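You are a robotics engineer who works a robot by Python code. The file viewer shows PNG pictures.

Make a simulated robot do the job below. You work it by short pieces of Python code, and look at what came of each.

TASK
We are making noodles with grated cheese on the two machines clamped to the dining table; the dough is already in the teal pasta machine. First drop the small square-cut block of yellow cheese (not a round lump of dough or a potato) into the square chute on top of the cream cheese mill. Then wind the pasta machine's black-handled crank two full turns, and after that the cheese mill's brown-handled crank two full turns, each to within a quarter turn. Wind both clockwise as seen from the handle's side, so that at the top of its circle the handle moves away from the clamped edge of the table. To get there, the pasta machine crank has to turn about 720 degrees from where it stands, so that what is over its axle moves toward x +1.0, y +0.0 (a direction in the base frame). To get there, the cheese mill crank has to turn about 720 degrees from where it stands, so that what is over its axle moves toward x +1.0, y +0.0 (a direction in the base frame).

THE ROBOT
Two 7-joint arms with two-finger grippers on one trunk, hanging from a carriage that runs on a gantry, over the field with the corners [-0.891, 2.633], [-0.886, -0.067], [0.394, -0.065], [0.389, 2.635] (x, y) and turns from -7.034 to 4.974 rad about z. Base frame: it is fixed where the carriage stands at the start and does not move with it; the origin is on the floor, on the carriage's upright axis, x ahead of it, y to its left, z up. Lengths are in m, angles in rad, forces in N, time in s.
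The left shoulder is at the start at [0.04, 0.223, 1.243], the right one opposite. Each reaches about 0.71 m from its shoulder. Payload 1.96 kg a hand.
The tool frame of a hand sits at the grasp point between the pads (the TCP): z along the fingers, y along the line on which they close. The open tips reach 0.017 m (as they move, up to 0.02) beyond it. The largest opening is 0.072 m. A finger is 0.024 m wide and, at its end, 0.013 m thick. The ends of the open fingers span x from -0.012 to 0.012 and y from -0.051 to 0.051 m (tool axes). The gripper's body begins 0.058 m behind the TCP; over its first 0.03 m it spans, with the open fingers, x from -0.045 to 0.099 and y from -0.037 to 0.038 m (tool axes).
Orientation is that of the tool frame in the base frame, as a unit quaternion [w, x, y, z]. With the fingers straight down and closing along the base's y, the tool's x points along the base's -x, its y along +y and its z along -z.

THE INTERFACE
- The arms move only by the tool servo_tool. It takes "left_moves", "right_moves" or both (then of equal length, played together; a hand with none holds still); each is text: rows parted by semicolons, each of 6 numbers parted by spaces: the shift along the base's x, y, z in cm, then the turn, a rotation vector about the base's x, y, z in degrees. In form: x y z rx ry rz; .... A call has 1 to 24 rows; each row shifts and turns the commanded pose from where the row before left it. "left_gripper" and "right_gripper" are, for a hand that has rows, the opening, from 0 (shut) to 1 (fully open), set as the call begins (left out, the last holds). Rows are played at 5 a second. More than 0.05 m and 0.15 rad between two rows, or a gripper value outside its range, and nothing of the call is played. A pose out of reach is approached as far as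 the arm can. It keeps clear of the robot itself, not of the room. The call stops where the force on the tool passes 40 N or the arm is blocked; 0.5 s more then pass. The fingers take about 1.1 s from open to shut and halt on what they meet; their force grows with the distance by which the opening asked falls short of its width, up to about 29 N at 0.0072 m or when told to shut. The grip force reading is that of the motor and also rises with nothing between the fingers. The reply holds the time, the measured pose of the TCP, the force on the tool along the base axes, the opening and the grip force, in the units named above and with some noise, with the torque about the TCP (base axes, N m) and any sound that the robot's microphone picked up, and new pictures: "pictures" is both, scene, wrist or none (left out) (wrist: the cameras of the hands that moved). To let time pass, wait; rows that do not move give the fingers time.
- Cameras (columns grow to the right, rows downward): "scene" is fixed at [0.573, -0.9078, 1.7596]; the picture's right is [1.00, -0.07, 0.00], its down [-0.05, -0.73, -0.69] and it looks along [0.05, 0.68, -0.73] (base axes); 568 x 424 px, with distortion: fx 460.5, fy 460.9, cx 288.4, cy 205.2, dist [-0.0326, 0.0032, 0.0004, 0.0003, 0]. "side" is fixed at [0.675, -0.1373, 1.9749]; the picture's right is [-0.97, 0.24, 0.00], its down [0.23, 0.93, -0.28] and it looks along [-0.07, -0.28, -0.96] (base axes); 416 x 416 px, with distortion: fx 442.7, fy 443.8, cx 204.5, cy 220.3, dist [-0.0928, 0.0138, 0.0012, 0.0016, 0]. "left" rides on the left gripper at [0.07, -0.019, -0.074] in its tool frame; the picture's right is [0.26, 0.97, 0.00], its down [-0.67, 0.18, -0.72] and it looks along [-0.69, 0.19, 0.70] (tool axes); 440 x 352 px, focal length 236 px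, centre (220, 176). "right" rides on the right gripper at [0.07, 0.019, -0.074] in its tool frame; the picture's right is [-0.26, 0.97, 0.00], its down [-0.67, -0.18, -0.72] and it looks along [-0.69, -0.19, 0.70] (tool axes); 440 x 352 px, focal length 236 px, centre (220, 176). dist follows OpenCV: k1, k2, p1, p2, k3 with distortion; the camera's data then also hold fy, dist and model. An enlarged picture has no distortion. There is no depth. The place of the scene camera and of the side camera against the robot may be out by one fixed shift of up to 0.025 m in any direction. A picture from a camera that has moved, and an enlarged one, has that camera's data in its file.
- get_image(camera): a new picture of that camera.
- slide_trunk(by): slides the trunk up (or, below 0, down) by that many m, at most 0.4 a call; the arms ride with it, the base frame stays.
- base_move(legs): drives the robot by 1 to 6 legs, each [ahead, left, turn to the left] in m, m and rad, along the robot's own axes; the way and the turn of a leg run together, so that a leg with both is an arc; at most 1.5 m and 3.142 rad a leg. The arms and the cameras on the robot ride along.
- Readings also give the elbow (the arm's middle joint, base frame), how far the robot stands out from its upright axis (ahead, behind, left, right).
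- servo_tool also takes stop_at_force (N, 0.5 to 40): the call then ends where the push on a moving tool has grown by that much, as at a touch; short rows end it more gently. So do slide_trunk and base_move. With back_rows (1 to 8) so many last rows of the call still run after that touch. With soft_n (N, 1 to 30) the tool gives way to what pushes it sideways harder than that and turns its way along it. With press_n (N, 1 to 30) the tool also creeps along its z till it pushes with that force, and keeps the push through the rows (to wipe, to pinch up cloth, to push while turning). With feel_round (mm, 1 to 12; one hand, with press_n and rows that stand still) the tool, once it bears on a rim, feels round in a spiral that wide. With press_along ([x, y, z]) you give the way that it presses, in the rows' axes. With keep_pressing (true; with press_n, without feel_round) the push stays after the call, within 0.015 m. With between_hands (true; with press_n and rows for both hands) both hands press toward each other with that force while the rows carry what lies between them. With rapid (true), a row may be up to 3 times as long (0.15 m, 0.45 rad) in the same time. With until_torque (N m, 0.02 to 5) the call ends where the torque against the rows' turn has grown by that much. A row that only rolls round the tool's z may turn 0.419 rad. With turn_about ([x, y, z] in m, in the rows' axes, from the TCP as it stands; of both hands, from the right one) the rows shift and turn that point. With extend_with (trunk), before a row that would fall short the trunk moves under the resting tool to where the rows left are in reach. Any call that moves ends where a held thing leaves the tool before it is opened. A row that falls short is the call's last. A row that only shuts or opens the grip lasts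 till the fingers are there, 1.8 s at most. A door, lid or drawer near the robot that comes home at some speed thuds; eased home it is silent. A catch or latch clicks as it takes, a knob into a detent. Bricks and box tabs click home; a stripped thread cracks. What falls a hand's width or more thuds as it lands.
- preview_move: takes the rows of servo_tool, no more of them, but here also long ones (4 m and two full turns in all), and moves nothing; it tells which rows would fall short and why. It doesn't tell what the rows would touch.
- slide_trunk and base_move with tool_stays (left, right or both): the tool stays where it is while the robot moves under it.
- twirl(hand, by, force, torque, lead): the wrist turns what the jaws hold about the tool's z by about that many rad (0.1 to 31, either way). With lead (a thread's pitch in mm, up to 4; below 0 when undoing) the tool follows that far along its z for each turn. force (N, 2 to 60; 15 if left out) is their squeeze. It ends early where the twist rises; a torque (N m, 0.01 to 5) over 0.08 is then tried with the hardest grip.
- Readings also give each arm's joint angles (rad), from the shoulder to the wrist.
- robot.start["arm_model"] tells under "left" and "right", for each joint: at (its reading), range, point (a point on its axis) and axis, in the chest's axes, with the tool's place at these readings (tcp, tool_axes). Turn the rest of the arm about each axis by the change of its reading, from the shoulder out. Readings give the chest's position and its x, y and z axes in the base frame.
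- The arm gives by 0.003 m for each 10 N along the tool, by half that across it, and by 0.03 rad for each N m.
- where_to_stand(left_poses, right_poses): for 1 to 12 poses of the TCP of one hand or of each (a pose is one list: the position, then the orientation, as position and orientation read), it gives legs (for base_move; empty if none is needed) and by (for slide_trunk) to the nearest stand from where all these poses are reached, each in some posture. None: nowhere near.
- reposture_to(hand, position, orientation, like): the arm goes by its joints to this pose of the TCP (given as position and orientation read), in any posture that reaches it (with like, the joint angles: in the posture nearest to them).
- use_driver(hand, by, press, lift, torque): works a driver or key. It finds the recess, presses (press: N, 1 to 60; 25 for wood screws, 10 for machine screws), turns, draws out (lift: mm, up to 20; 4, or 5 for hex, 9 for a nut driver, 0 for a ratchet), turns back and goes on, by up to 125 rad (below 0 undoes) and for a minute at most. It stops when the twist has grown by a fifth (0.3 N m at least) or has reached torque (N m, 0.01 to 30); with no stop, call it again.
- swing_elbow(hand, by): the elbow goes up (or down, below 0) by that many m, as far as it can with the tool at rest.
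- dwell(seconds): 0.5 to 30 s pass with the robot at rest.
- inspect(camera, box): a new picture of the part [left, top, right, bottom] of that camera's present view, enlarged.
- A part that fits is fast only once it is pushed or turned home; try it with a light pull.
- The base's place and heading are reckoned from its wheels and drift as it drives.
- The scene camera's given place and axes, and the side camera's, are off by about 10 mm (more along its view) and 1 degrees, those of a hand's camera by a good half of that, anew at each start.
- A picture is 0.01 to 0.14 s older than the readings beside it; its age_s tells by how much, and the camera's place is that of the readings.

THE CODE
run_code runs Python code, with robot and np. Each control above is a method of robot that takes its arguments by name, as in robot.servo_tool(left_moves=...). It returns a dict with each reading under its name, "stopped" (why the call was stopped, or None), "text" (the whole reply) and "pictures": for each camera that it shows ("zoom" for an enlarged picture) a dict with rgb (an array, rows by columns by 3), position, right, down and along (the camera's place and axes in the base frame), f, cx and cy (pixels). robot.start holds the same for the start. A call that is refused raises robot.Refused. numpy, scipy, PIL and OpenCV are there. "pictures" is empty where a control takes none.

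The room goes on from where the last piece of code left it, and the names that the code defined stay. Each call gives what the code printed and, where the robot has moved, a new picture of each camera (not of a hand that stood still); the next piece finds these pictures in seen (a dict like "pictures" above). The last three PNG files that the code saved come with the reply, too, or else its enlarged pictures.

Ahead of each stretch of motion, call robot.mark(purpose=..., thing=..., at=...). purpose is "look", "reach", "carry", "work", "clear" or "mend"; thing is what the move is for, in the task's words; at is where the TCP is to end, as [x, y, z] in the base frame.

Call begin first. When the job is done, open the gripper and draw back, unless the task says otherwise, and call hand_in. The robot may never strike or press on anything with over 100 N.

Request:
begin()

```text
The code runs in /workdir/runs/start0.
time: 0.0
left_position: [0.3107, -0.0074, 1.3264]
left_orientation: [0.0, 0.0, 1.0, -0.001]
left_wrist_force: [0.0, -0.2, 1.0]
left_moment: [-0.01, 0.0, 0.03]
left_gripper_width: 0.0719
left_grasp_force: 0.0
left_joint angles: [2.932, -0.176, 0.862, 1.349, 0.778, -1.504, 0.098]
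left_elbow: [0.1083, 0.1555, 1.485]
right_position: [0.3477, -0.3747, 1.3397]
right_orientation: [0.0, 0.0, 1.0, 0.0]
right_wrist_force: [0.8, -1.0, -0.2]
right_moment: [0.02, 0.01, 0.0]
right_gripper_width: 0.072
right_grasp_force: 0.0
right_joint angles: [2.911, 0.166, -0.611, 1.288, -1.042, -1.571, 0.412]
right_elbow: [0.1228, -0.279, 1.4856]
trunk travel left (down, up): [-0.566, 0.274]
robot x, y, heading: [0.0011, -0.0004, 0.003]
stands out: [0.394, 0.094, 0.282, 0.445]
chest position: [0.0007, 0.0009, 1.2425]
chest axes: [[1.0, 0.0, 0.0], [0.0, 1.0, 0.0], [0.0, 0.0, 1.0]]
at 0 s; pictures: scene, right, left, side
```

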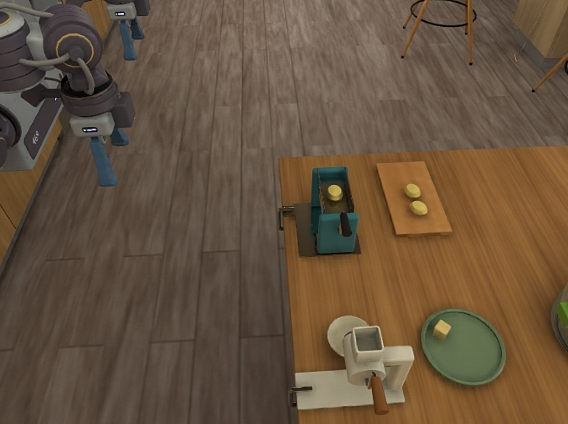

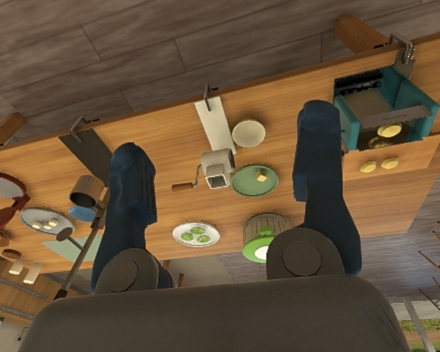

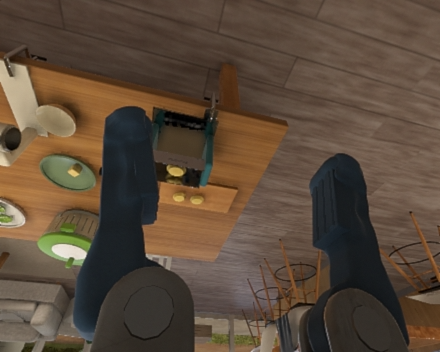

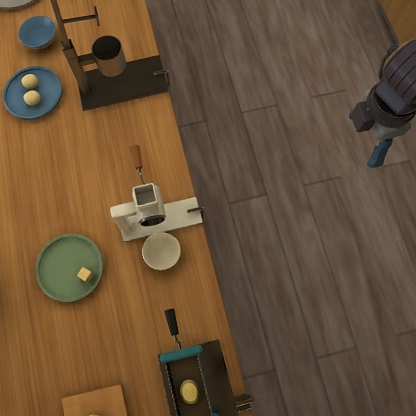

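```python
import json
from PIL import Image
print(robot.start.keys())
print(json.dumps(robot.start["arm_model"], default=lambda o: np.asarray(o).tolist()))
for k,v in robot.start["pictures"].items():
    print(k,{a:(b if a!='rgb' else b.shape) for a,b in v.items()})
Z={}
def insp(name,cam,box):
    r=robot.inspect(camera=cam,box=box)
    p=r["pictures"]["zoom"]; Z[name]=p
    Image.fromarray(p["rgb"]).save(name+".png")
    print(name,{a:(b if a!='rgb' else b.shape) for a,b in p.items()})
    return p
insp("sc_mill","scene",[310,300,434,424])
insp("sc_pasta","scene",[275,155,385,265])
insp("sd_mill","side",[95,135,215,255])
```

```text
dict_keys(['stopped', 'text', 'time', 'left_position', 'left_orientation', 'left_wrist_force', 'left_moment', 'left_gripper_width', 'left_grasp_force', 'left_joint angles', 'left_elbow', 'right_position', 'right_orientation', 'right_wrist_force', 'right_moment', 'right_gripper_width', 'right_grasp_force', 'right_joint angles', 'right_elbow', 'trunk travel left (down, up)', 'robot x, y, heading', 'stands out', 'chest position', 'chest axes', 'pictures', 'arm_model'])
{"left": {"at": [2.93163, -0.17628, 0.86272, 1.34879, 0.77842, -1.50412, 0.09756], "range": [[-1.15192, 2.96706], [-0.40143, 2.56563], [-2.56563, 2.56563], [0.03491, 2.51327], [-1.46608, 1.46608], [-2.00713, 2.00713], [-3.00197, 3.00197]], "point": [[0.04, 0.1579, 0.0], [0.04, 0.2227, 0.0], [0.056, 0.209, 0.0753], [0.1104, 0.1562, 0.2435], [0.2425, -0.0007, 0.2616], [0.3114, -0.0074, 0.2569], [0.3114, -0.0074, 0.2019]], "axis": [[0.0, -1.0, 0.0], [-0.978, 0.0, 0.2085], [-0.2053, 0.1754, -0.9629], [0.7667, 0.6403, -0.0468], [0.0663, -0.0065, 0.9978], [-0.0974, -0.9952, 0.0], [0.0, 0.0, 1.0]], "slides": [false, false, false, false, false, false, false], "tcp": [0.3114, -0.0074, 0.0839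], "tool_axes": [[-1.0, 0.0, 0.0], [0.0, 1.0, 0.0], [0.0, 0.0, -1.0]]}, "right": {"at": [2.91121, 0.16546, -0.61104, 1.2877, -1.04126, -1.57132, 0.41103], "range": [[-1.15192, 2.96706], [-0.40143, 2.56563], [-2.56563, 2.56563], [0.03491, 2.51327], [-1.46608, 1.46608], [-2.00713, 2.00713], [-3.00197, 3.00197]], "point": [[0.04, -0.1579, 0.0], [0.04, -0.2227, 0.0], [0.0576, -0.2356, 0.0751], [0.1202, -0.2813, 0.2425], [0.285, -0.4015, 0.2704], [0.3486, -0.3738, 0.2704], [0.3486, -0.3738, 0.2154]], "axis": [[0.0, -1.0, 0.0], [0.9736, 0.0, -0.2283], [0.2252, -0.1646, 0.9603], [0.5894, 0.8079, 0.0003], [0.0005, 0.0, -1.0], [0.3996, -0.9167, 0.0002], [-0.0001, -0.0002, -1.0]], "slides": [false, false, false, false, false, false, false], "tcp": [0.3486, -0.3738, 0.0974], "tool_axes": [[-1.0, 0.0, 0.0001], [0.0, 1.0, -0.0002], [-0.0001, -0.0002, -1.0]]}}
scene {'position': array([ 0.573 , -0.9078,  1.7596]), 'right': array([ 0.9973, -0.0738,  0.    ]), 'down': array([-0.0537, -0.7253, -0.6864]), 'along': array([ 0.0506,  0.6845, -0.7273]), 'f': 460.5, 'cx': 288.4, 'cy': 205.2, 'fy': 460.9, 'dist': array([-0.0326,  0.0032,  0.0004,  0.0003,  0.    ]), 'model': 'radial', 'age_s': 0.06, 'rgb': (424, 568, 3)}
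right {'position': array([ 0.2775, -0.3539,  1.413 ]), 'right': array([2.624e-01, 9.650e-01, 7.000e-04]), 'down': array([ 0.6753, -0.1841,  0.7141]), 'along': array([ 0.6892, -0.187 , -0.7   ]), 'f': 236.3, 'cx': 220.0, 'cy': 176.0, 'age_s': 0.041, 'rgb': (352, 440, 3)}
left {'position': array([ 0.2414, -0.0257,  1.4008]), 'right': array([-2.626e-01,  9.649e-01, -7.000e-04]), 'down': array([0.6744, 0.1841, 0.715 ]), 'along': array([ 0.69  ,  0.1873, -0.6991]), 'f': 236.3, 'cx': 220.0, 'cy': 176.0, 'age_s': 0.036, 'rgb': (352, 440, 3)}
side {'position': array([ 0.675 , -0.1373,  1.9749]), 'right': array([-0.9701,  0.2428,  0.    ]), 'down': array([ 0.2328,  0.9301, -0.2841]), 'along': array([-0.069 , -0.2756, -0.9588]), 'f': 442.7, 'cx': 204.5, 'cy': 220.3, 'fy': 443.8, 'dist': array([-0.0928,  0.0138,  0.0012,  0.0016,  0.    ]), 'model': 'radial', 'age_s': 0.043, 'rgb': (416, 416, 3)}
sc_mill {'position': array([ 0.573 , -0.9078,  1.7596]), 'right': array([ 0.9973, -0.0738,  0.    ]), 'down': array([-0.0537, -0.7253, -0.6864]), 'along': array([ 0.0506,  0.6845, -0.7273]), 'f': 1540.1, 'cx': 2.0, 'cy': -317.2, 'age_s': 0.06, 'rgb': (421, 568, 3)}
sc_pasta {'position': array([ 0.573 , -0.9078,  1.7596]), 'right': array([ 0.9973, -0.0738,  0.    ]), 'down': array([-0.0537, -0.7253, -0.6864]), 'along': array([ 0.0506,  0.6845, -0.7273]), 'f': 1760.7, 'cx': 124.5, 'cy': 192.2, 'age_s': 0.06, 'rgb': (421, 568, 3)}
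sd_mill {'position': array([ 0.675 , -0.1373,  1.9749]), 'right': array([-0.9701,  0.2428,  0.    ]), 'down': array([ 0.2328,  0.9301, -0.2841]), 'along': array([-0.069 , -0.2756, -0.9588]), 'f': 1517.9, 'cx': 379.7, 'cy': 295.7, 'age_s': 0.043, 'rgb': (416, 416, 3)}
at 0 s; pictures: sc_mill.png, sc_pasta.png, sd_mill.png
```

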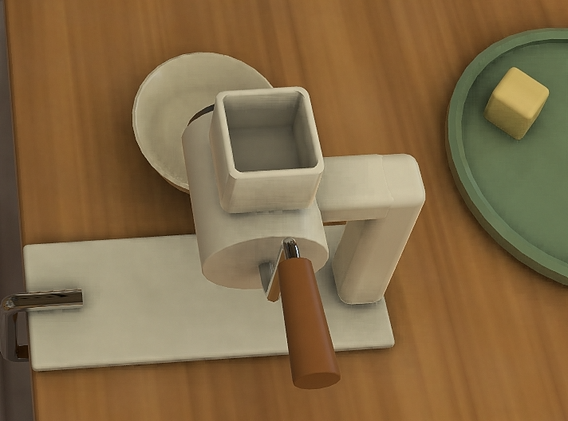

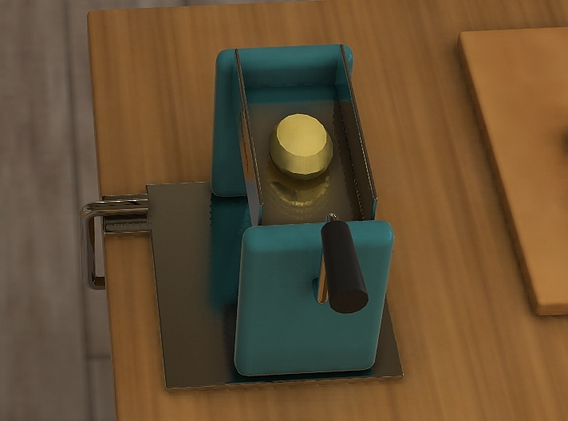

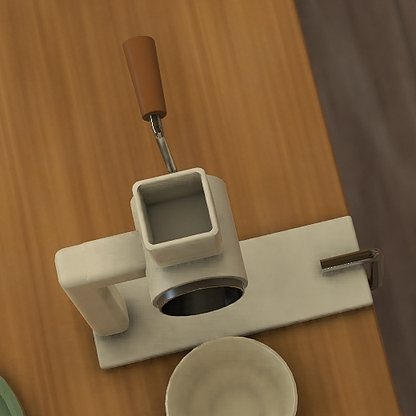

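```python
insp("sd_pasta","side",[140,300,256,416])
insp("sd_cheese","side",[50,240,120,310])
insp("sc_cheese","scene",[400,295,495,366])
```

```text
sd_pasta {'position': array([ 0.675 , -0.1373,  1.9749]), 'right': array([-0.9701,  0.2428,  0.    ]), 'down': array([ 0.2328,  0.9301, -0.2841]), 'along': array([-0.069 , -0.2756, -0.9588]), 'f': 1543.0, 'cx': 231.7, 'cy': -277.8, 'age_s': 0.043, 'rgb': (416, 416, 3)}
sd_cheese {'position': array([ 0.675 , -0.1373,  1.9749]), 'right': array([-0.9701,  0.2428,  0.    ]), 'down': array([ 0.2328,  0.9301, -0.2841]), 'along': array([-0.069 , -0.2756, -0.9588]), 'f': 2549.4, 'cx': 904.5, 'cy': -110.3, 'age_s': 0.043, 'rgb': (416, 416, 3)}
sc_cheese {'position': array([ 0.573 , -0.9078,  1.7596]), 'right': array([ 0.9973, -0.0738,  0.    ]), 'down': array([-0.0537, -0.7253, -0.6864]), 'along': array([ 0.0506,  0.6845, -0.7273]), 'f': 2684.4, 'cx': -650.5, 'cy': -524.6, 'age_s': 0.06, 'rgb': (421, 568, 3)}
at 0 s; pictures: sd_pasta.png, sd_cheese.png, sc_cheese.png
```

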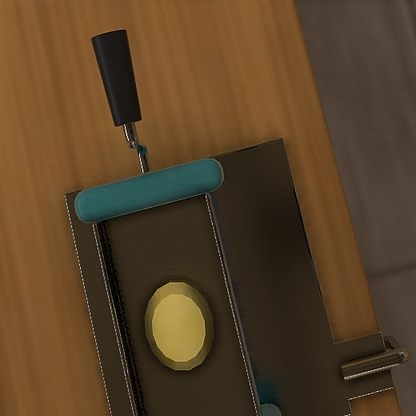

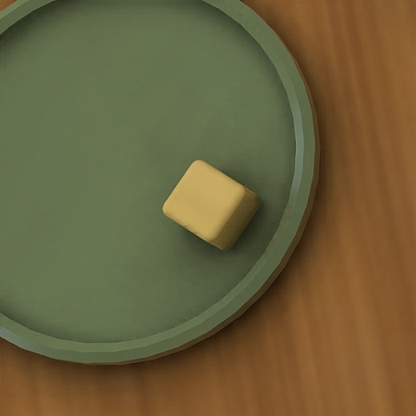

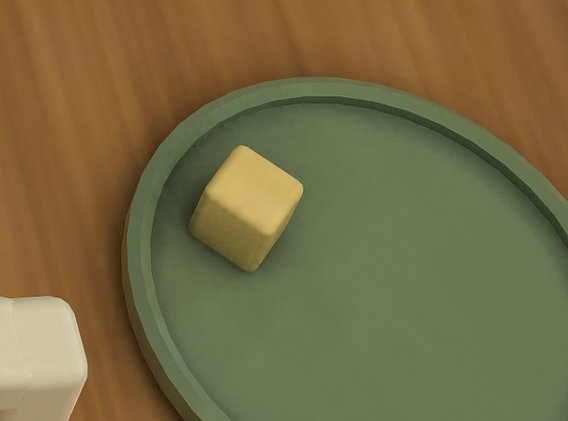

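```python
insp("r_mill","right",[160,125,285,225])
insp("r_pasta","right",[300,50,440,162])
insp("l_pasta","left",[120,90,245,190])
```

```text
r_mill {'position': array([ 0.2775, -0.3539,  1.413 ]), 'right': array([2.624e-01, 9.650e-01, 7.000e-04]), 'down': array([ 0.6753, -0.1841,  0.7141]), 'along': array([ 0.6892, -0.187 , -0.7   ]), 'f': 831.8, 'cx': 211.2, 'cy': 179.5, 'age_s': 0.041, 'rgb': (352, 440, 3)}
r_pasta {'position': array([ 0.2775, -0.3539,  1.413 ]), 'right': array([2.624e-01, 9.650e-01, 7.000e-04]), 'down': array([ 0.6753, -0.1841,  0.7141]), 'along': array([ 0.6892, -0.187 , -0.7   ]), 'f': 742.7, 'cx': -251.4, 'cy': 396.0, 'age_s': 0.041, 'rgb': (352, 440, 3)}
l_pasta {'position': array([ 0.2414, -0.0257,  1.4008]), 'right': array([-2.626e-01,  9.649e-01, -7.000e-04]), 'down': array([0.6744, 0.1841, 0.715 ]), 'along': array([ 0.69  ,  0.1873, -0.6991]), 'f': 831.8, 'cx': 352.0, 'cy': 302.7, 'age_s': 0.036, 'rgb': (352, 440, 3)}
at 0 s; pictures: r_mill.png, r_pasta.png, l_pasta.png
```

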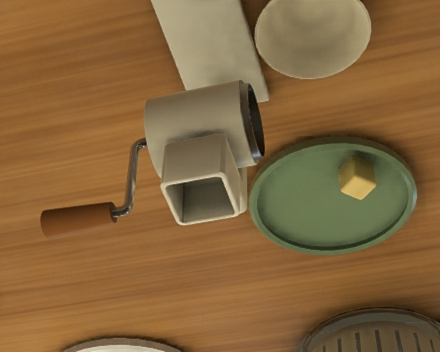

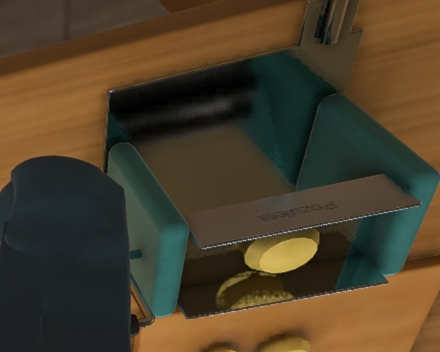

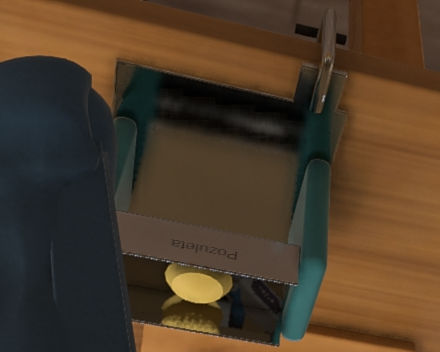

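```python
np.set_printoptions(precision=4,suppress=True,linewidth=150)
def ray(p,u,v):
    d=np.array(p['along'])+np.array(p['right'])*(u-p['cx'])/p['f']+np.array(p['down'])*(v-p['cy'])/p['f']
    return np.array(p['position']),d/np.linalg.norm(d)
def tri(obs):
    A=np.zeros((3,3));b=np.zeros(3);R=[]
    for n,u,v in obs:
        o,d=ray(Z[n],u,v);M=np.eye(3)-np.outer(d,d);A+=M;b+=M@o;R.append((o,M))
    x=np.linalg.solve(A,b)
    return x,np.array([np.linalg.norm(M@(x-o)) for o,M in R])
OBS={
'ch_xm_ym':[('sc_mill',229,177),('sd_mill',203,167),('r_mill',161,181)],
'ch_xp_ym':[('sc_mill',323,172),('sd_mill',133,182),('r_mill',178,225)],
'ch_xp_yp':[('sc_mill',306,87),('sd_mill',147,251),('r_mill',239,215)],
'ch_xm_yp':[('sc_mill',217,91),('sd_mill',219,235),('r_mill',225,172)],
'mh_end':[('sc_mill',316,380),('sd_mill',138,40),('r_mill',43,224)],
'mh_in':[('sc_mill',295,263),('sd_mill',153,116),('r_mill',114,213)],
'mbase_xp_yp':[('sd_mill',101,369),('r_mill',269,101)],
'mbase_xm_ym':[('sc_mill',32,368),('sd_mill',351,215)],
'mbase_xm_yp':[('sc_mill',24,246),('sd_mill',372,304)],
'cheese_top':[('sc_cheese',254,190),('sd_cheese',204,200),('r_mill',358,183)],
'ph_end':[('sc_pasta',349,301),('sd_pasta',109,33)],
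'ph_in':[('sc_pasta',336,229),('sd_pasta',127,123)],
'pb_xm_ym':[('sc_pasta',166,388),('sd_pasta',284,139),('r_pasta',108,91),('l_pasta',118,59)],
'pb_xp_ym':[('sc_pasta',403,376),('sd_pasta',65,194)],
'dough':[('sc_pasta',302,135),('sd_pasta',180,327),('r_pasta',288,256),('l_pasta',196,288)],
}
for k,o in OBS.items(): print(k,*tri(o))
```

```text
ch_xm_ym [ 0.7134 -0.5332  0.9655] [0.012  0.0203 0.0209]
ch_xp_ym [ 0.7641 -0.5346  0.9671] [0.0125 0.0199 0.0206]
ch_xp_yp [ 0.7648 -0.4829  0.9671] [0.0134 0.0192 0.0202]
ch_xm_yp [ 0.7139 -0.4816  0.9675] [0.0136 0.0198 0.0203]
mh_end [ 0.739  -0.6427  0.9633] [0.0107 0.0203 0.0197]
mh_in [ 0.7405 -0.5819  0.9631] [0.0114 0.0201 0.0205]
mbase_xp_yp [ 0.8189 -0.4571  0.7775] [0.0187 0.0187]
mbase_xm_ym [ 0.6059 -0.5603  0.7691] [0.0115 0.0115]
mbase_xm_yp [ 0.6074 -0.4811  0.766 ] [0.0116 0.0116]
cheese_top [ 0.9601 -0.3959  0.7745] [0.0172 0.0219 0.0263]
ph_end [ 0.7427 -0.2476  0.9553] [0.0126 0.0126]
ph_in [ 0.7441 -0.1895  0.9548] [0.0127 0.0127]
pb_xm_ym [ 0.6433 -0.1357  0.7471] [0.0193 0.0253 0.0204 0.012 ]
pb_xp_ym [ 0.8126 -0.1602  0.7614] [0.0137 0.0137]
dough [ 0.7439 -0.0365  0.9002] [0.0211 0.024  0.0191 0.0145]
at 0 s; pictures: none, as the robot has not moved
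```

```python
insp("sc_rf","scene",[62,120,157,191])
insp("sd_rf","side",[345,105,415,175])
insp("sc_lf","scene",[82,0,177,71])
def proj(p,X):
    d=np.array(X)-p['position'];z=d@p['along']
    return np.array([p['cx']+p['f']*(d@p['right'])/z,p['cy']+p['f']*(d@p['down'])/z])
for n,h in (("sc_rf","right"),("sd_rf","right"),("sc_lf","left")):
    t=np.array(robot.start[h+"_position"])
    for s in (-1,1):
        print(n,s,[proj(Z[n],t+[dx,s*0.0435,-0.017]).round(1) for dx in (-0.012,0,0.012)])
```

```text
sc_rf {'position': array([ 0.573 , -0.9078,  1.7596]), 'right': array([ 0.9973, -0.0738,  0.    ]), 'down': array([-0.0537, -0.7253, -0.6864]), 'along': array([ 0.0506,  0.6845, -0.7273]), 'f': 2703.0, 'cx': 1341.5, 'cy': 504.7, 'age_s': 0.06, 'rgb': (421, 568, 3)}
sd_rf {'position': array([ 0.675 , -0.1373,  1.9749]), 'right': array([-0.9701,  0.2428,  0.    ]), 'down': array([ 0.2328,  0.9301, -0.2841]), 'along': array([-0.069 , -0.2756, -0.9588]), 'f': 2481.8, 'cx': -795.0, 'cy': 667.5, 'age_s': 0.043, 'rgb': (416, 416, 3)}
sc_lf {'position': array([ 0.573 , -0.9078,  1.7596]), 'right': array([ 0.9973, -0.0738,  0.    ]), 'down': array([-0.0537, -0.7253, -0.6864]), 'along': array([ 0.0506,  0.6845, -0.7273]), 'f': 2653.2, 'cx': 1209.4, 'cy': 1197.6, 'age_s': 0.06, 'rgb': (421, 568, 3)}
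sc_rf -1 [array([191. , 325.6]), array([242.5, 323. ]), array([293.9, 320.5])]
sc_rf 1 [array([264. ,  97.3]), array([311.1,  95.1]), array([358.1,  93. ])]
sd_rf -1 [array([ 96.9, 137.9]), array([ 58. , 146.8]), array([ 19.1, 155.8])]
sd_rf 1 [array([202. , 405.8]), array([162. , 415.4]), array([121.8, 425. ])]
sc_lf -1 [array([216.6, 319.9]), array([252.5, 318.6]), array([288.4, 317.3])]
sc_lf 1 [array([260.5, 199.9]), array([294.1, 198.8]), array([327.8, 197.6])]
at 0 s; pictures: sc_rf.png, sd_rf.png, sc_lf.png
```

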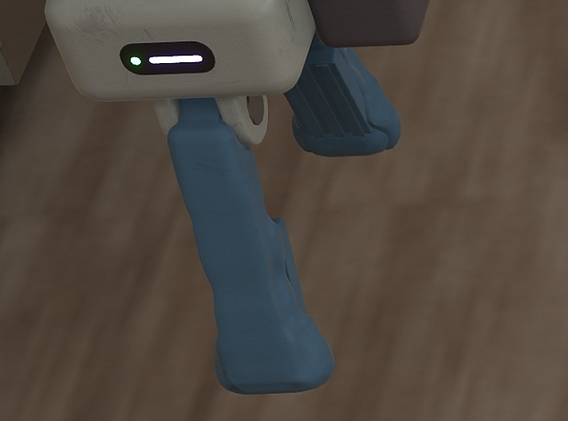

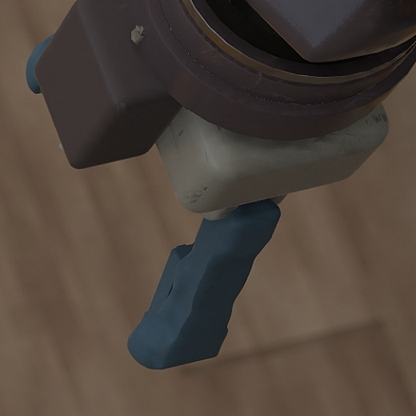

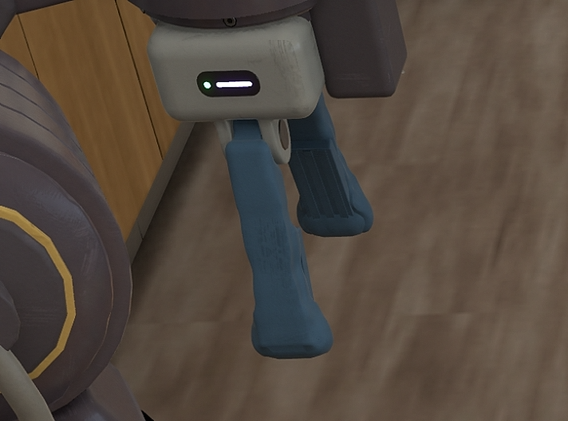

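```python
from scipy.spatial.transform import Rotation as Rot
from scipy.optimize import least_squares
def q2R(q): return Rot.from_quat([q[1],q[2],q[3],q[0]]).as_matrix()
def R2q(R):
    q=Rot.from_matrix(R).as_quat(); return [float(q[3]),float(q[0]),float(q[1]),float(q[2])]
def camof(n): return {'sc':'scene','sd':'side','r':'right','l':'left'}[n.split('_')[0]]
CAMS=['scene','side','right','left']
CE={c:np.zeros(6) for c in CAMS}
def corr(n,CE_=None):
    e=(CE_ or CE)[camof(n)];p=Z[n]
    R=np.array([p['right'],p['down'],p['along']]).T
    R2=R@Rot.from_rotvec(e[3:]).as_matrix()
    return dict(position=p['position']+R@e[:3],right=R2[:,0],down=R2[:,1],along=R2[:,2],f=p['f'],cx=p['cx'],cy=p['cy'])
tr=np.array(robot.start["right_position"]);tl=np.array(robot.start["left_position"])
KNOWN=[('sc_rf',270,392,tr+[0,-0.049,-0.017]),('sc_rf',342,155,tr+[0,0.037,-0.017]),
       ('sc_lf',290,358,tl+[0,-0.049,-0.017]),('sc_lf',334,236,tl+[0,0.037,-0.017]),
       ('sd_rf',181,365,tr+[0,0.050,-0.014])]
def BA(OBS,KNOWN,verbose=True):
    names=list(OBS)
    x0=np.concatenate([np.zeros(24)]+[tri(OBS[k])[0] for k in names])
    def res(x):
        ce={c:x[6*i:6*i+6] for i,c in enumerate(CAMS)};r=[]
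        cache={}
        def C(n):
            if n not in cache: cache[n]=corr(n,ce)
            return cache[n]
        for c in CAMS:
            sp,sr=(0.018,0.015) if c in('scene','side') else (0.004,0.007)
            r+=list(ce[c][:3]/sp)+list(ce[c][3:]/sr)
        for i,k in enumerate(names):
            X=x[24+3*i:27+3*i]
            for n,u,v in OBS[k]:
                p=C(n);d=np.linalg.norm(X-p['position'])
                r+=list((proj(p,X)-[u,v])/np.hypot(1.2,0.0008*p['f']/d))
        for n,u,v,X in KNOWN:
            p=C(n);d=np.linalg.norm(X-p['position'])
            r+=list((proj(p,X)-[u,v])/(0.0018*p['f']/d))
        return np.array(r)
    s=least_squares(res,x0,loss='soft_l1',f_scale=2,x_scale=0.01)
    cov=np.linalg.inv(s.jac.T@s.jac);sd=np.sqrt(np.diag(cov))
    for i,c in enumerate(CAMS): CE[c]=s.x[6*i:6*i+6]; print(c,CE[c])
    P={}
    for i,k in enumerate(names):
        P[k]=s.x[24+3*i:27+3*i]
        if verbose: print(k,P[k],'sd',sd[24+3*i:27+3*i],[tuple((proj(corr(n),P[k])-[u,v]).round(1).tolist()) for n,u,v in OBS[k]])
    for n,u,v,X in KNOWN: print(n,(proj(corr(n),X)-[u,v]).round(1))
    return P
P=BA(OBS,KNOWN)
```

```text
scene [-0.0053 -0.0082  0.0181  0.0086 -0.0131 -0.0035]
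side [-0.004   0.0055 -0.0017 -0.0207  0.0021 -0.0008]
right [-0.0025  0.0012  0.001  -0.0082 -0.0061 -0.0052]
left [-0.0022 -0.0032  0.0018  0.0041 -0.003   0.0017]
ch_xm_ym [ 0.7085 -0.5176  0.9747] sd [0.0052 0.0036 0.0052] [(0.5, 0.2), (0.9, 1.0), (-0.7, 0.6)]
ch_xp_ym [ 0.7585 -0.5187  0.9763] sd [0.0057 0.0036 0.0053] [(0.0, -0.1), (0.0, 0.1), (-0.1, -0.0)]
ch_xp_yp [ 0.7595 -0.468   0.9757] sd [0.0056 0.0033 0.0053] [(-0.1, -0.1), (-0.4, -0.7), (0.6, -0.5)]
ch_xm_yp [ 0.7094 -0.467   0.9758] sd [0.0051 0.0033 0.0052] [(-0.6, -0.4), (-1.0, -0.2), (-0.1, -0.5)]
mh_end [ 0.7332 -0.6243  0.9739] sd [0.0056 0.0045 0.0054] [(-0.3, 0.8), (0.5, 0.1), (0.9, 0.8)]
mh_in [ 0.735  -0.5652  0.9728] sd [0.0055 0.004  0.0053] [(0.5, -0.3), (0.2, -0.0), (-0.3, -0.3)]
mbase_xp_yp [ 0.8336 -0.4506  0.7595] sd [0.0074 0.0043 0.0088] [(-0.3, -0.7), (0.8, -0.4)]
mbase_xm_ym [ 0.6031 -0.5307  0.7554] sd [0.0052 0.0047 0.009 ] [(-0.1, -0.0), (-0.1, 0.0)]
mbase_xm_yp [ 0.6041 -0.4512  0.7537] sd [0.0051 0.0042 0.0089] [(0.4, 0.0), (0.4, -0.0)]
cheese_top [ 0.9525 -0.3803  0.787 ] sd [0.0084 0.004  0.0083] [(-0.2, 0.9), (1.0, 1.6), (-0.7, 1.9)]
ph_end [ 0.7387 -0.2198  0.9511] sd [0.0052 0.0031 0.0059] [(-0.2, -0.0), (-0.2, 0.0)]
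ph_in [ 0.7398 -0.1616  0.9511] sd [0.0052 0.0034 0.0061] [(0.4, 0.0), (0.4, -0.0)]
pb_xm_ym [ 0.6385 -0.1276  0.7553] sd [0.0051 0.0043 0.0089] [(-0.6, 0.2), (-1.1, -1.1), (0.5, -0.9), (0.4, 0.9)]
pb_xp_ym [ 0.8085 -0.1279  0.7548] sd [0.0068 0.0047 0.0094] [(0.3, 0.0), (0.3, -0.0)]
dough [ 0.7387 -0.0293  0.9054] sd [0.0053 0.0047 0.0069] [(-0.4, -2.0), (-0.7, 0.8), (-0.9, -0.1), (-0.7, -1.3)]
sc_rf [ 1.  -2.2]
sc_rf [ 1.1 -0.2]
sc_lf [0.9 1.4]
sc_lf [-0.3  2.4]
sd_rf [ 1.5 -2.7]
at 0 s; pictures: none, as the robot has not moved
```

```python
from PIL import ImageDraw
def big(name,s=2,marks=[],gain=1.0):
    a=np.clip((Z[name]['rgb']/255.)**(1/gain)*255,0,255).astype(np.uint8)
    im=Image.fromarray(a).resize((a.shape[1]*s,a.shape[0]*s),Image.LANCZOS)
    d=ImageDraw.Draw(im)
    for m in marks:
        u,v=m[0]*s,m[1]*s; d.ellipse([u-2,v-2,u+2,v+2],outline=(255,0,0))
    im.save(name+".png")
def insp(name,cam,box,s=2,gain=1.3):
    r=robot.inspect(camera=cam,box=box); Z[name]=r["pictures"]["zoom"]; big(name,s,gain=gain); return Z[name]
insp("sc_pc","scene",[310,200,380,252])
insp("sd_pc","side",[145,300,210,365])
insp("r_pc","right",[320,115,375,159])
```

```text
at 0 s; pictures: sc_pc.png, sd_pc.png, r_pc.png
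```

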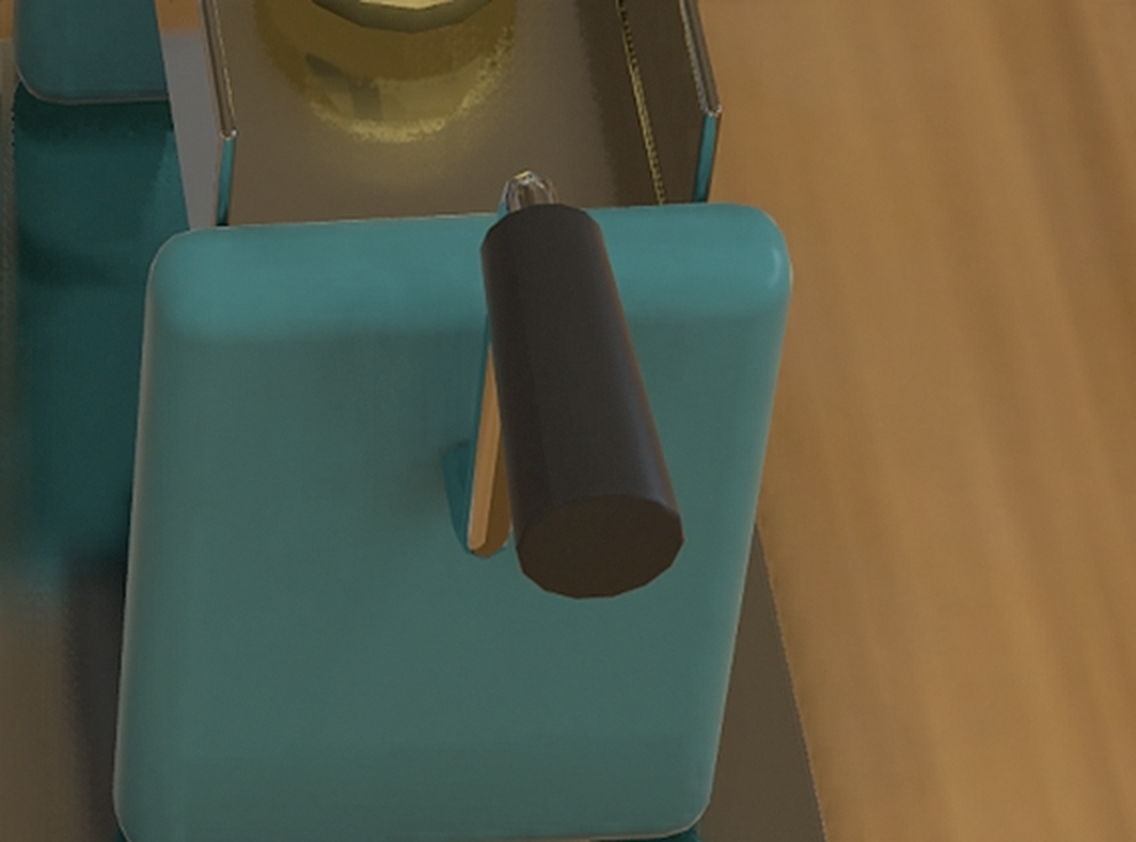

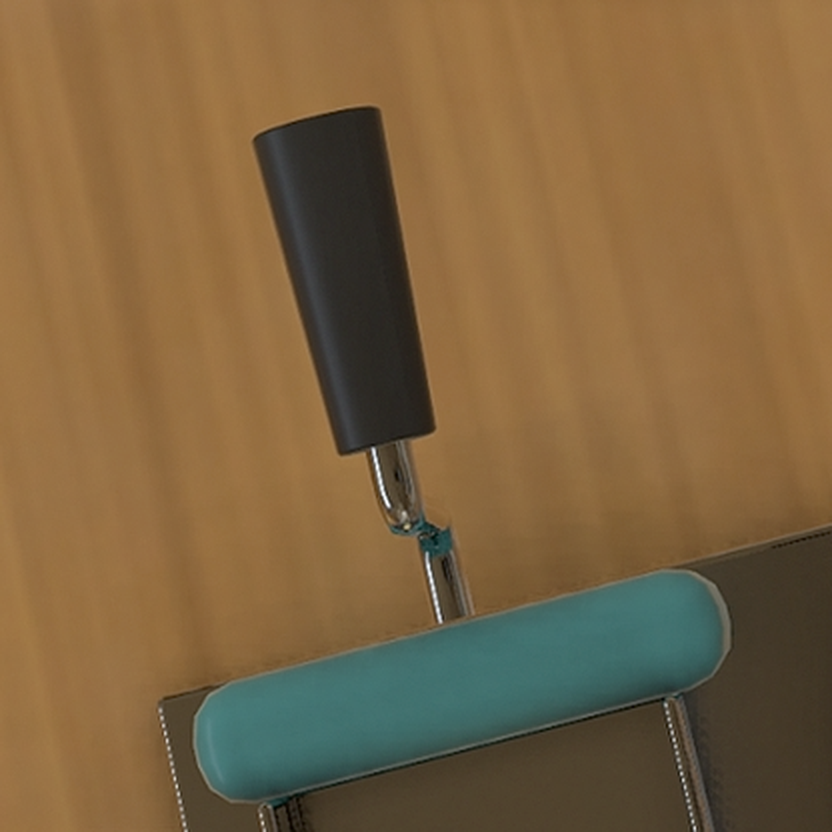

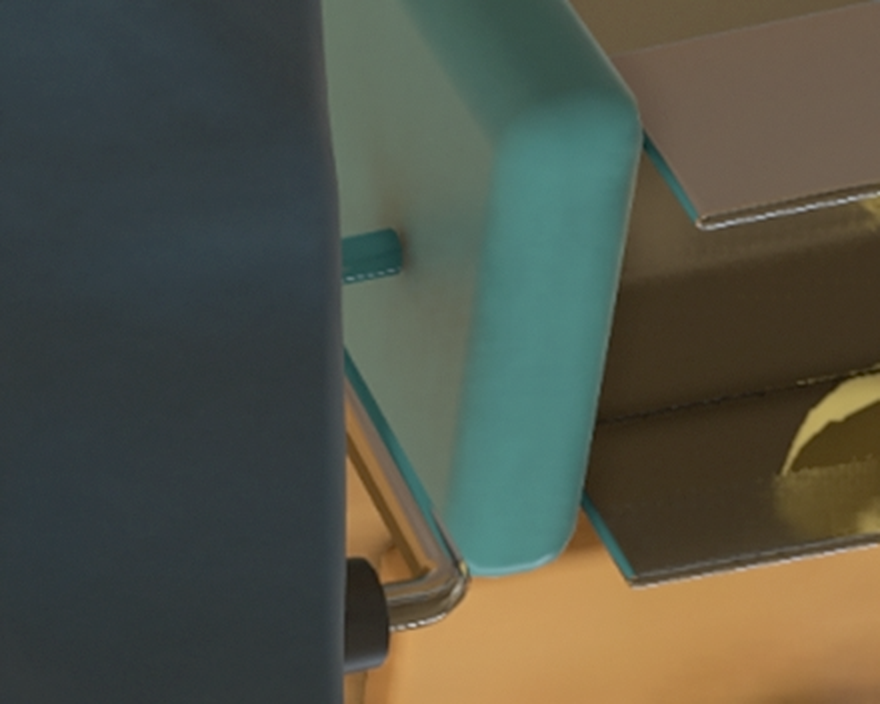

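```python
insp("sc_mc","scene",[340,365,410,417])
insp("sd_mc","side",[110,140,180,210])
insp("r_mc","right",[167,145,237,201])
```

```text
at 0 s; pictures: sc_mc.png, sd_mc.png, r_mc.png
```

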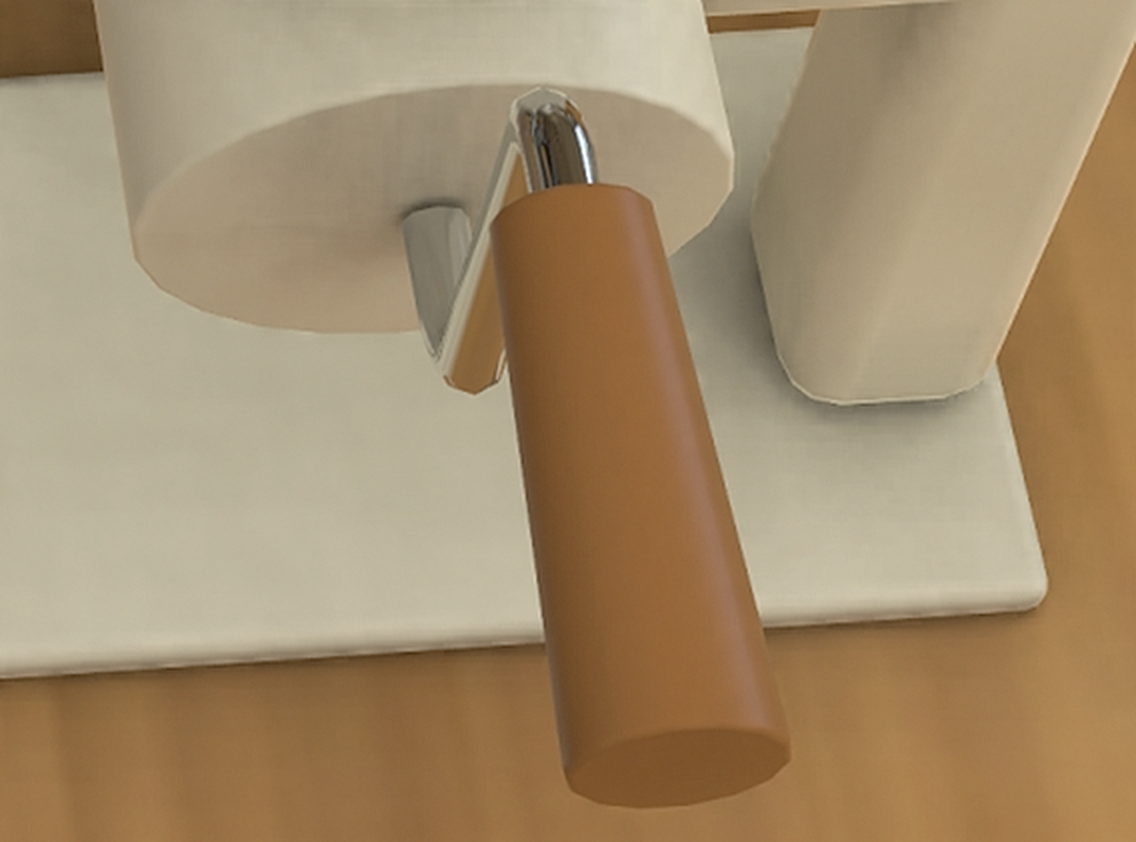

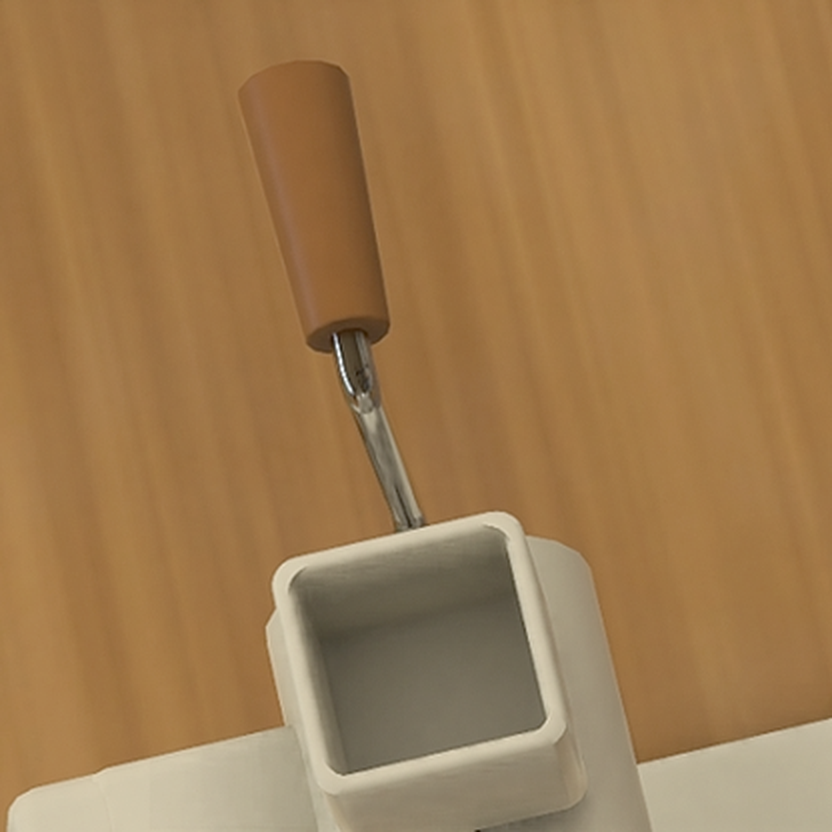

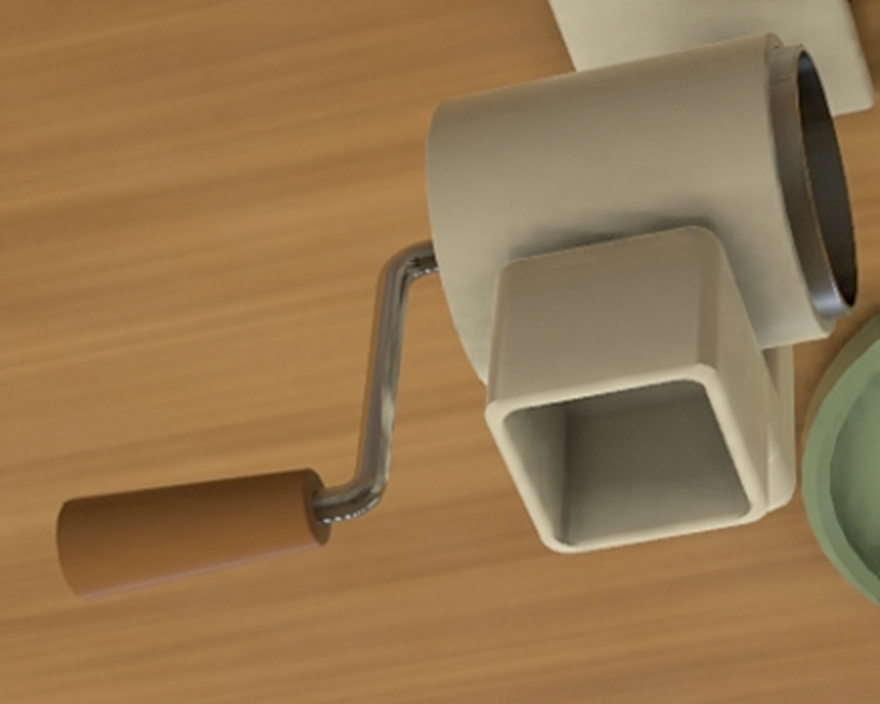

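```python
def h(*a): return [(n,u/2,v/2) for n,u,v in a]
OBS['p_ax']=h(('sc_pc',467,455),('r_pc',398,252))
OBS['ph_end']=h(('sc_pc',599,546),('sd_pc',316,122))
OBS['ph_in']=h(('sc_pc',541,243),('sd_pc',387,443),('r_pc',376,611))
OBS['hop1']=h(('sc_pc',228,133),('r_pc',703,223),('sd_pc',672,698))
OBS['hop2']=h(('sc_pc',712,112),('r_pc',633,583),('sd_pc',266,806))
OBS['hop3']=[('sc_pasta',236,49),('r_pasta',421,205),('l_pasta',298,284)]
OBS['hop4']=[('sc_pasta',341,45),('r_pasta',387,281),('l_pasta',279,344)]
OBS['mh_end']=h(('sc_mc',678,766),('sd_mc',293,85),('r_mc',74,550))
OBS['mh_in']=h(('sc_mc',572,215),('sd_mc',348,334),('r_mc',316,507))
P=BA(OBS,KNOWN)
def onplane(n,u,v,ax,val):
    o,d=ray(corr(n),u,v); return o+d*(val-o[ax])/d[ax]
def yline(obs):
    # line parallel to y met by all rays
    A=[];b=[]
    for n,u,v in obs:
        o,d=ray(corr(n),u,v);nn=np.array([d[2],-d[0]]);nn/=np.linalg.norm(nn);A.append(nn);b.append(nn@o[[0,2]])
    s=np.linalg.lstsq(np.array(A),np.array(b),rcond=None)[0]
    return s,np.array(A)@s-b,[onplane(n,u,v,2,s[1]) for n,u,v in obs]
print('mill axle',yline(h(('sc_mc',436,217),('r_mc',435,256),('sd_mc',410,525))))
print('pasta axle',yline(h(('sc_pc',467,455),('r_pc',398,252),('sd_pc',456,618))))
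print('cheese corners')
for n,c in (('sd_cheese',[(197,157),(247,187),(213,243),(160,209)]),('sc_cheese',[(240,142),(306,185),(271,240),(202,193)])):
    C=np.array([onplane(n,u,v,2,P['cheese_top'][2]) for u,v in c]);print(C,C.mean(0))
    for i in range(4):
        e=C[(i+1)%4]-C[i];print(np.linalg.norm(e).round(4),np.degrees(np.arctan2(e[1],e[0])).round(1))
```

```text
scene [-0.005  -0.0079  0.0171  0.0087 -0.0132 -0.0034]
side [-0.0042  0.0088 -0.003  -0.0168  0.0018 -0.0016]
right [-0.004   0.0011  0.0021 -0.0088 -0.0052 -0.006 ]
left [-0.0035 -0.0035  0.0038  0.0045 -0.0042  0.0015]
ch_xm_ym [ 0.7087 -0.5184  0.975 ] sd [0.0051 0.0035 0.0052] [(0.5, 0.4), (1.2, 1.0), (-0.5, 0.8)]
ch_xp_ym [ 0.7588 -0.5195  0.9765] sd [0.0056 0.0036 0.0053] [(0.1, 0.2), (0.3, 0.1), (0.1, 0.2)]
ch_xp_yp [ 0.7598 -0.4687  0.9759] sd [0.0055 0.0033 0.0053] [(-0.1, 0.2), (-0.2, -0.8), (1.0, -0.3)]
ch_xm_yp [ 0.7097 -0.4678  0.976 ] sd [0.005  0.0032 0.0051] [(-0.6, -0.1), (-0.8, -0.3), (0.2, -0.3)]
mh_end [ 0.7345 -0.6243  0.9728] sd [0.0055 0.0044 0.0053] [(0.2, -0.1), (-0.0, -0.4), (0.2, -0.2)]
mh_in [ 0.7348 -0.5664  0.9727] sd [0.0054 0.0039 0.0052] [(-0.0, -0.1), (-0.1, 0.0), (-0.1, -0.1)]
mbase_xp_yp [ 0.8339 -0.4518  0.7597] sd [0.0074 0.0042 0.0088] [(-0.2, -0.6), (0.6, -0.3)]
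mbase_xm_ym [ 0.6033 -0.5319  0.7573] sd [0.0052 0.0046 0.0088] [(-0.1, -0.0), (-0.1, 0.0)]
mbase_xm_yp [ 0.6043 -0.4524  0.7554] sd [0.0051 0.0041 0.0087] [(0.3, 0.0), (0.4, -0.0)]
cheese_top [ 0.9527 -0.3811  0.7876] sd [0.0083 0.0039 0.0082] [(-0.2, 1.1), (1.1, 1.6), (-0.6, 2.2)]
ph_end [ 0.7392 -0.2199  0.9506] sd [0.0051 0.003  0.0058] [(0.4, 0.0), (0.3, -0.0)]
ph_in [ 0.7394 -0.1616  0.9508] sd [0.0051 0.0033 0.0059] [(0.0, -1.3), (0.3, 0.8), (-1.5, -0.2)]
pb_xm_ym [ 0.6384 -0.129   0.7563] sd [0.0051 0.0041 0.0087] [(-0.9, 0.7), (-1.2, -1.4), (1.0, -0.6), (0.6, 1.1)]
pb_xp_ym [ 0.8084 -0.1289  0.7559] sd [0.0067 0.0046 0.0092] [(0.0, 0.0), (0.0, -0.0)]
dough [ 0.7388 -0.0304  0.9055] sd [0.0052 0.0046 0.0069] [(-0.7, -1.0), (-1.0, -0.0), (-0.4, 0.1), (0.1, -0.8)]
p_ax [ 0.7391 -0.1292  0.8659] sd [0.0055 0.0039 0.0071] [(-0.1, 0.3), (0.2, 0.2)]
hop1 [ 0.7012 -0.1065  0.9184] sd [0.0048 0.0038 0.0064] [(-0.9, -0.1), (-0.5, 0.3), (-0.2, 0.6)]
hop2 [ 0.7767 -0.1061  0.9178] sd [0.0056 0.0039 0.0065] [(0.3, -1.2), (-1.0, -0.4), (0.2, 0.3)]
hop3 [0.7021 0.0473 0.9172] sd [0.0049 0.0053 0.0069] [(0.8, -0.2), (0.4, -0.8), (-0.9, -0.1)]
hop4 [0.7772 0.0473 0.9162] sd [0.0056 0.0054 0.0071] [(0.3, -0.2), (0.3, 0.1), (-0.3, -0.6)]
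sc_rf [ 1.3 -2.6]
sc_rf [ 1.2 -0.3]
sc_lf [1. 2.]
sc_lf [-0.3  3.1]
sd_rf [ 0.7 -3.5]
mill axle (array([0.7345, 0.898 ]), array([-0.0001,  0.    ,  0.0001]), [array([ 0.7344, -0.5346,  0.898 ]), array([ 0.7346, -0.5433,  0.898 ]), array([ 0.7346, -0.5514,  0.898 ])])
pasta axle (array([0.7388, 0.8662]), array([ 0.0002, -0.    , -0.0002]), [array([ 0.739 , -0.1294,  0.8662]), array([ 0.7387, -0.1294,  0.8662]), array([ 0.7386, -0.1298,  0.8662])])
cheese corners
[[ 0.9528 -0.4028  0.7876]
 [ 0.9325 -0.3832  0.7876]
 [ 0.9524 -0.3612  0.7876]
 [ 0.9737 -0.3828  0.7876]] [ 0.9529 -0.3825  0.7876]
0.0282 135.9
0.0297 47.9
0.0304 -45.5
0.029 -136.2
[[ 0.9535 -0.3595  0.7876]
 [ 0.974  -0.3799  0.7876]
 [ 0.9531 -0.4023  0.7876]
 [ 0.932  -0.3807  0.7876]] [ 0.9532 -0.3806  0.7876]
0.029 -45.0
0.0306 -133.0
0.0303 134.2
0.0302 44.6
at 0 s; pictures: none, as the robot has not moved
```

```python
AM=robot.start["arm_model"]["right"]
at=np.array(AM['at']);rng=np.array(AM['range']);pts=np.array(AM['point']);axs=np.array(AM['axis']);axs/=np.linalg.norm(axs,axis=1)[:,None]
R0=np.diag([-1.,1,-1])
def FK(q):
    R=np.eye(3);t=np.zeros(3);J=[];A=[]
    for i in range(7):
        J.append(R@pts[i]+t);A.append(R@axs[i])
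        Ri=Rot.from_rotvec(axs[i]*(q[i]-at[i])).as_matrix()
        t=t+R@(pts[i]-Ri@pts[i]);R=R@Ri
    return R@np.array(AM['tcp'])+t,R@R0,np.array(J),np.array(A)
def IK(p,R,q0,it=60):
    q=q0.copy();mid=rng.mean(1);half=(rng[:,1]-rng[:,0])/2
    for k in range(it):
        t,Rt,Jp,A=FK(q)
        e=np.r_[p-t,0.3*Rot.from_matrix(R@Rt.T).as_rotvec()]
        J=np.vstack([np.cross(A,t-Jp).T,0.3*A.T])
        Ji=J.T@np.linalg.inv(J@J.T+1e-4*np.eye(6))
        g=-((q-mid)/half)**7*0.2 if k<it-10 else np.zeros(7)
        dq=Ji@e+(np.eye(7)-Ji@J)@g
        dq*=min(1,0.3/(abs(dq).max()+1e-9))
        q=np.clip(q+dq,rng[:,0],rng[:,1])
    t,Rt,Jp,A=FK(q)
    return q,np.linalg.norm(p-t)+0.3*np.linalg.norm(Rot.from_matrix(R@Rt.T).as_rotvec()),Jp
def ori(yaw,tx=0,ty=0): return Rot.from_euler('y',ty,degrees=True).as_matrix()@Rot.from_euler('x',tx,degrees=True).as_matrix()@Rot.from_euler('z',yaw,degrees=True).as_matrix()@R0
print(ori(90,30))
def circ(c,r,a): return np.array([c[0]+r*np.sin(a),c[1],c[2]+r*np.cos(a)])
PC=np.array([0.739,-0.196,0.866]);PR=0.085;MC=np.array([0.7345,-0.600,0.898]);MR=0.075
def poses(cy,tp,tm,ty=0):
    L=[(np.array([0.953,-0.381,0.787]),ori(cy)),(np.array([0.734,-0.494,1.02]),ori(cy+45))]
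    L+=[(circ(PC,PR,a),ori(90,tp,ty)) for a in np.arange(4)*np.pi/2]
    L+=[(circ(MC,MR,a),ori(90,tm,ty)) for a in np.arange(4)*np.pi/2]
    return L
for cy in (45,-45):
  for tp,tm,ty in ((30,30,0),(30,30,-30),(45,45,-40)):
    r=robot.where_to_stand(right_poses=[list(map(float,p))+R2q(R) for p,R in poses(cy,tp,tm,ty)])
    print(cy,tp,tm,ty,r['text'])
# plate
pp=np.array([onplane('sd_cheese',u,v,2,0.767) for u,v in [(240,0),(290,62),(314,150),(290,250),(240,310),(170,346),(90,353),(10,332)]])
A=np.c_[2*pp[:,:2],np.ones(len(pp))];s=np.linalg.lstsq(A,(pp[:,:2]**2).sum(1),rcond=None)[0];print('plate',s[:2],np.sqrt(s[2]+s[:2]@s[:2]),np.linalg.norm(s[:2]-[0.953,-0.382]))
```

```text
[[-0.    -1.     0.   ]
 [-0.866  0.     0.5  ]
 [-0.5    0.    -0.866]]
45 30 30 0 legs: None
by: None
45 30 30 -30 legs: None
by: None
45 45 45 -40 legs: None
by: None
-45 30 30 0 legs: None
by: None
-45 30 30 -30 legs: None
by: None
-45 45 45 -40 legs: None
by: None
plate [ 0.9927 -0.4145] 0.09247240314120904 0.051294299872682636
at 0 s; pictures: scene, side
```

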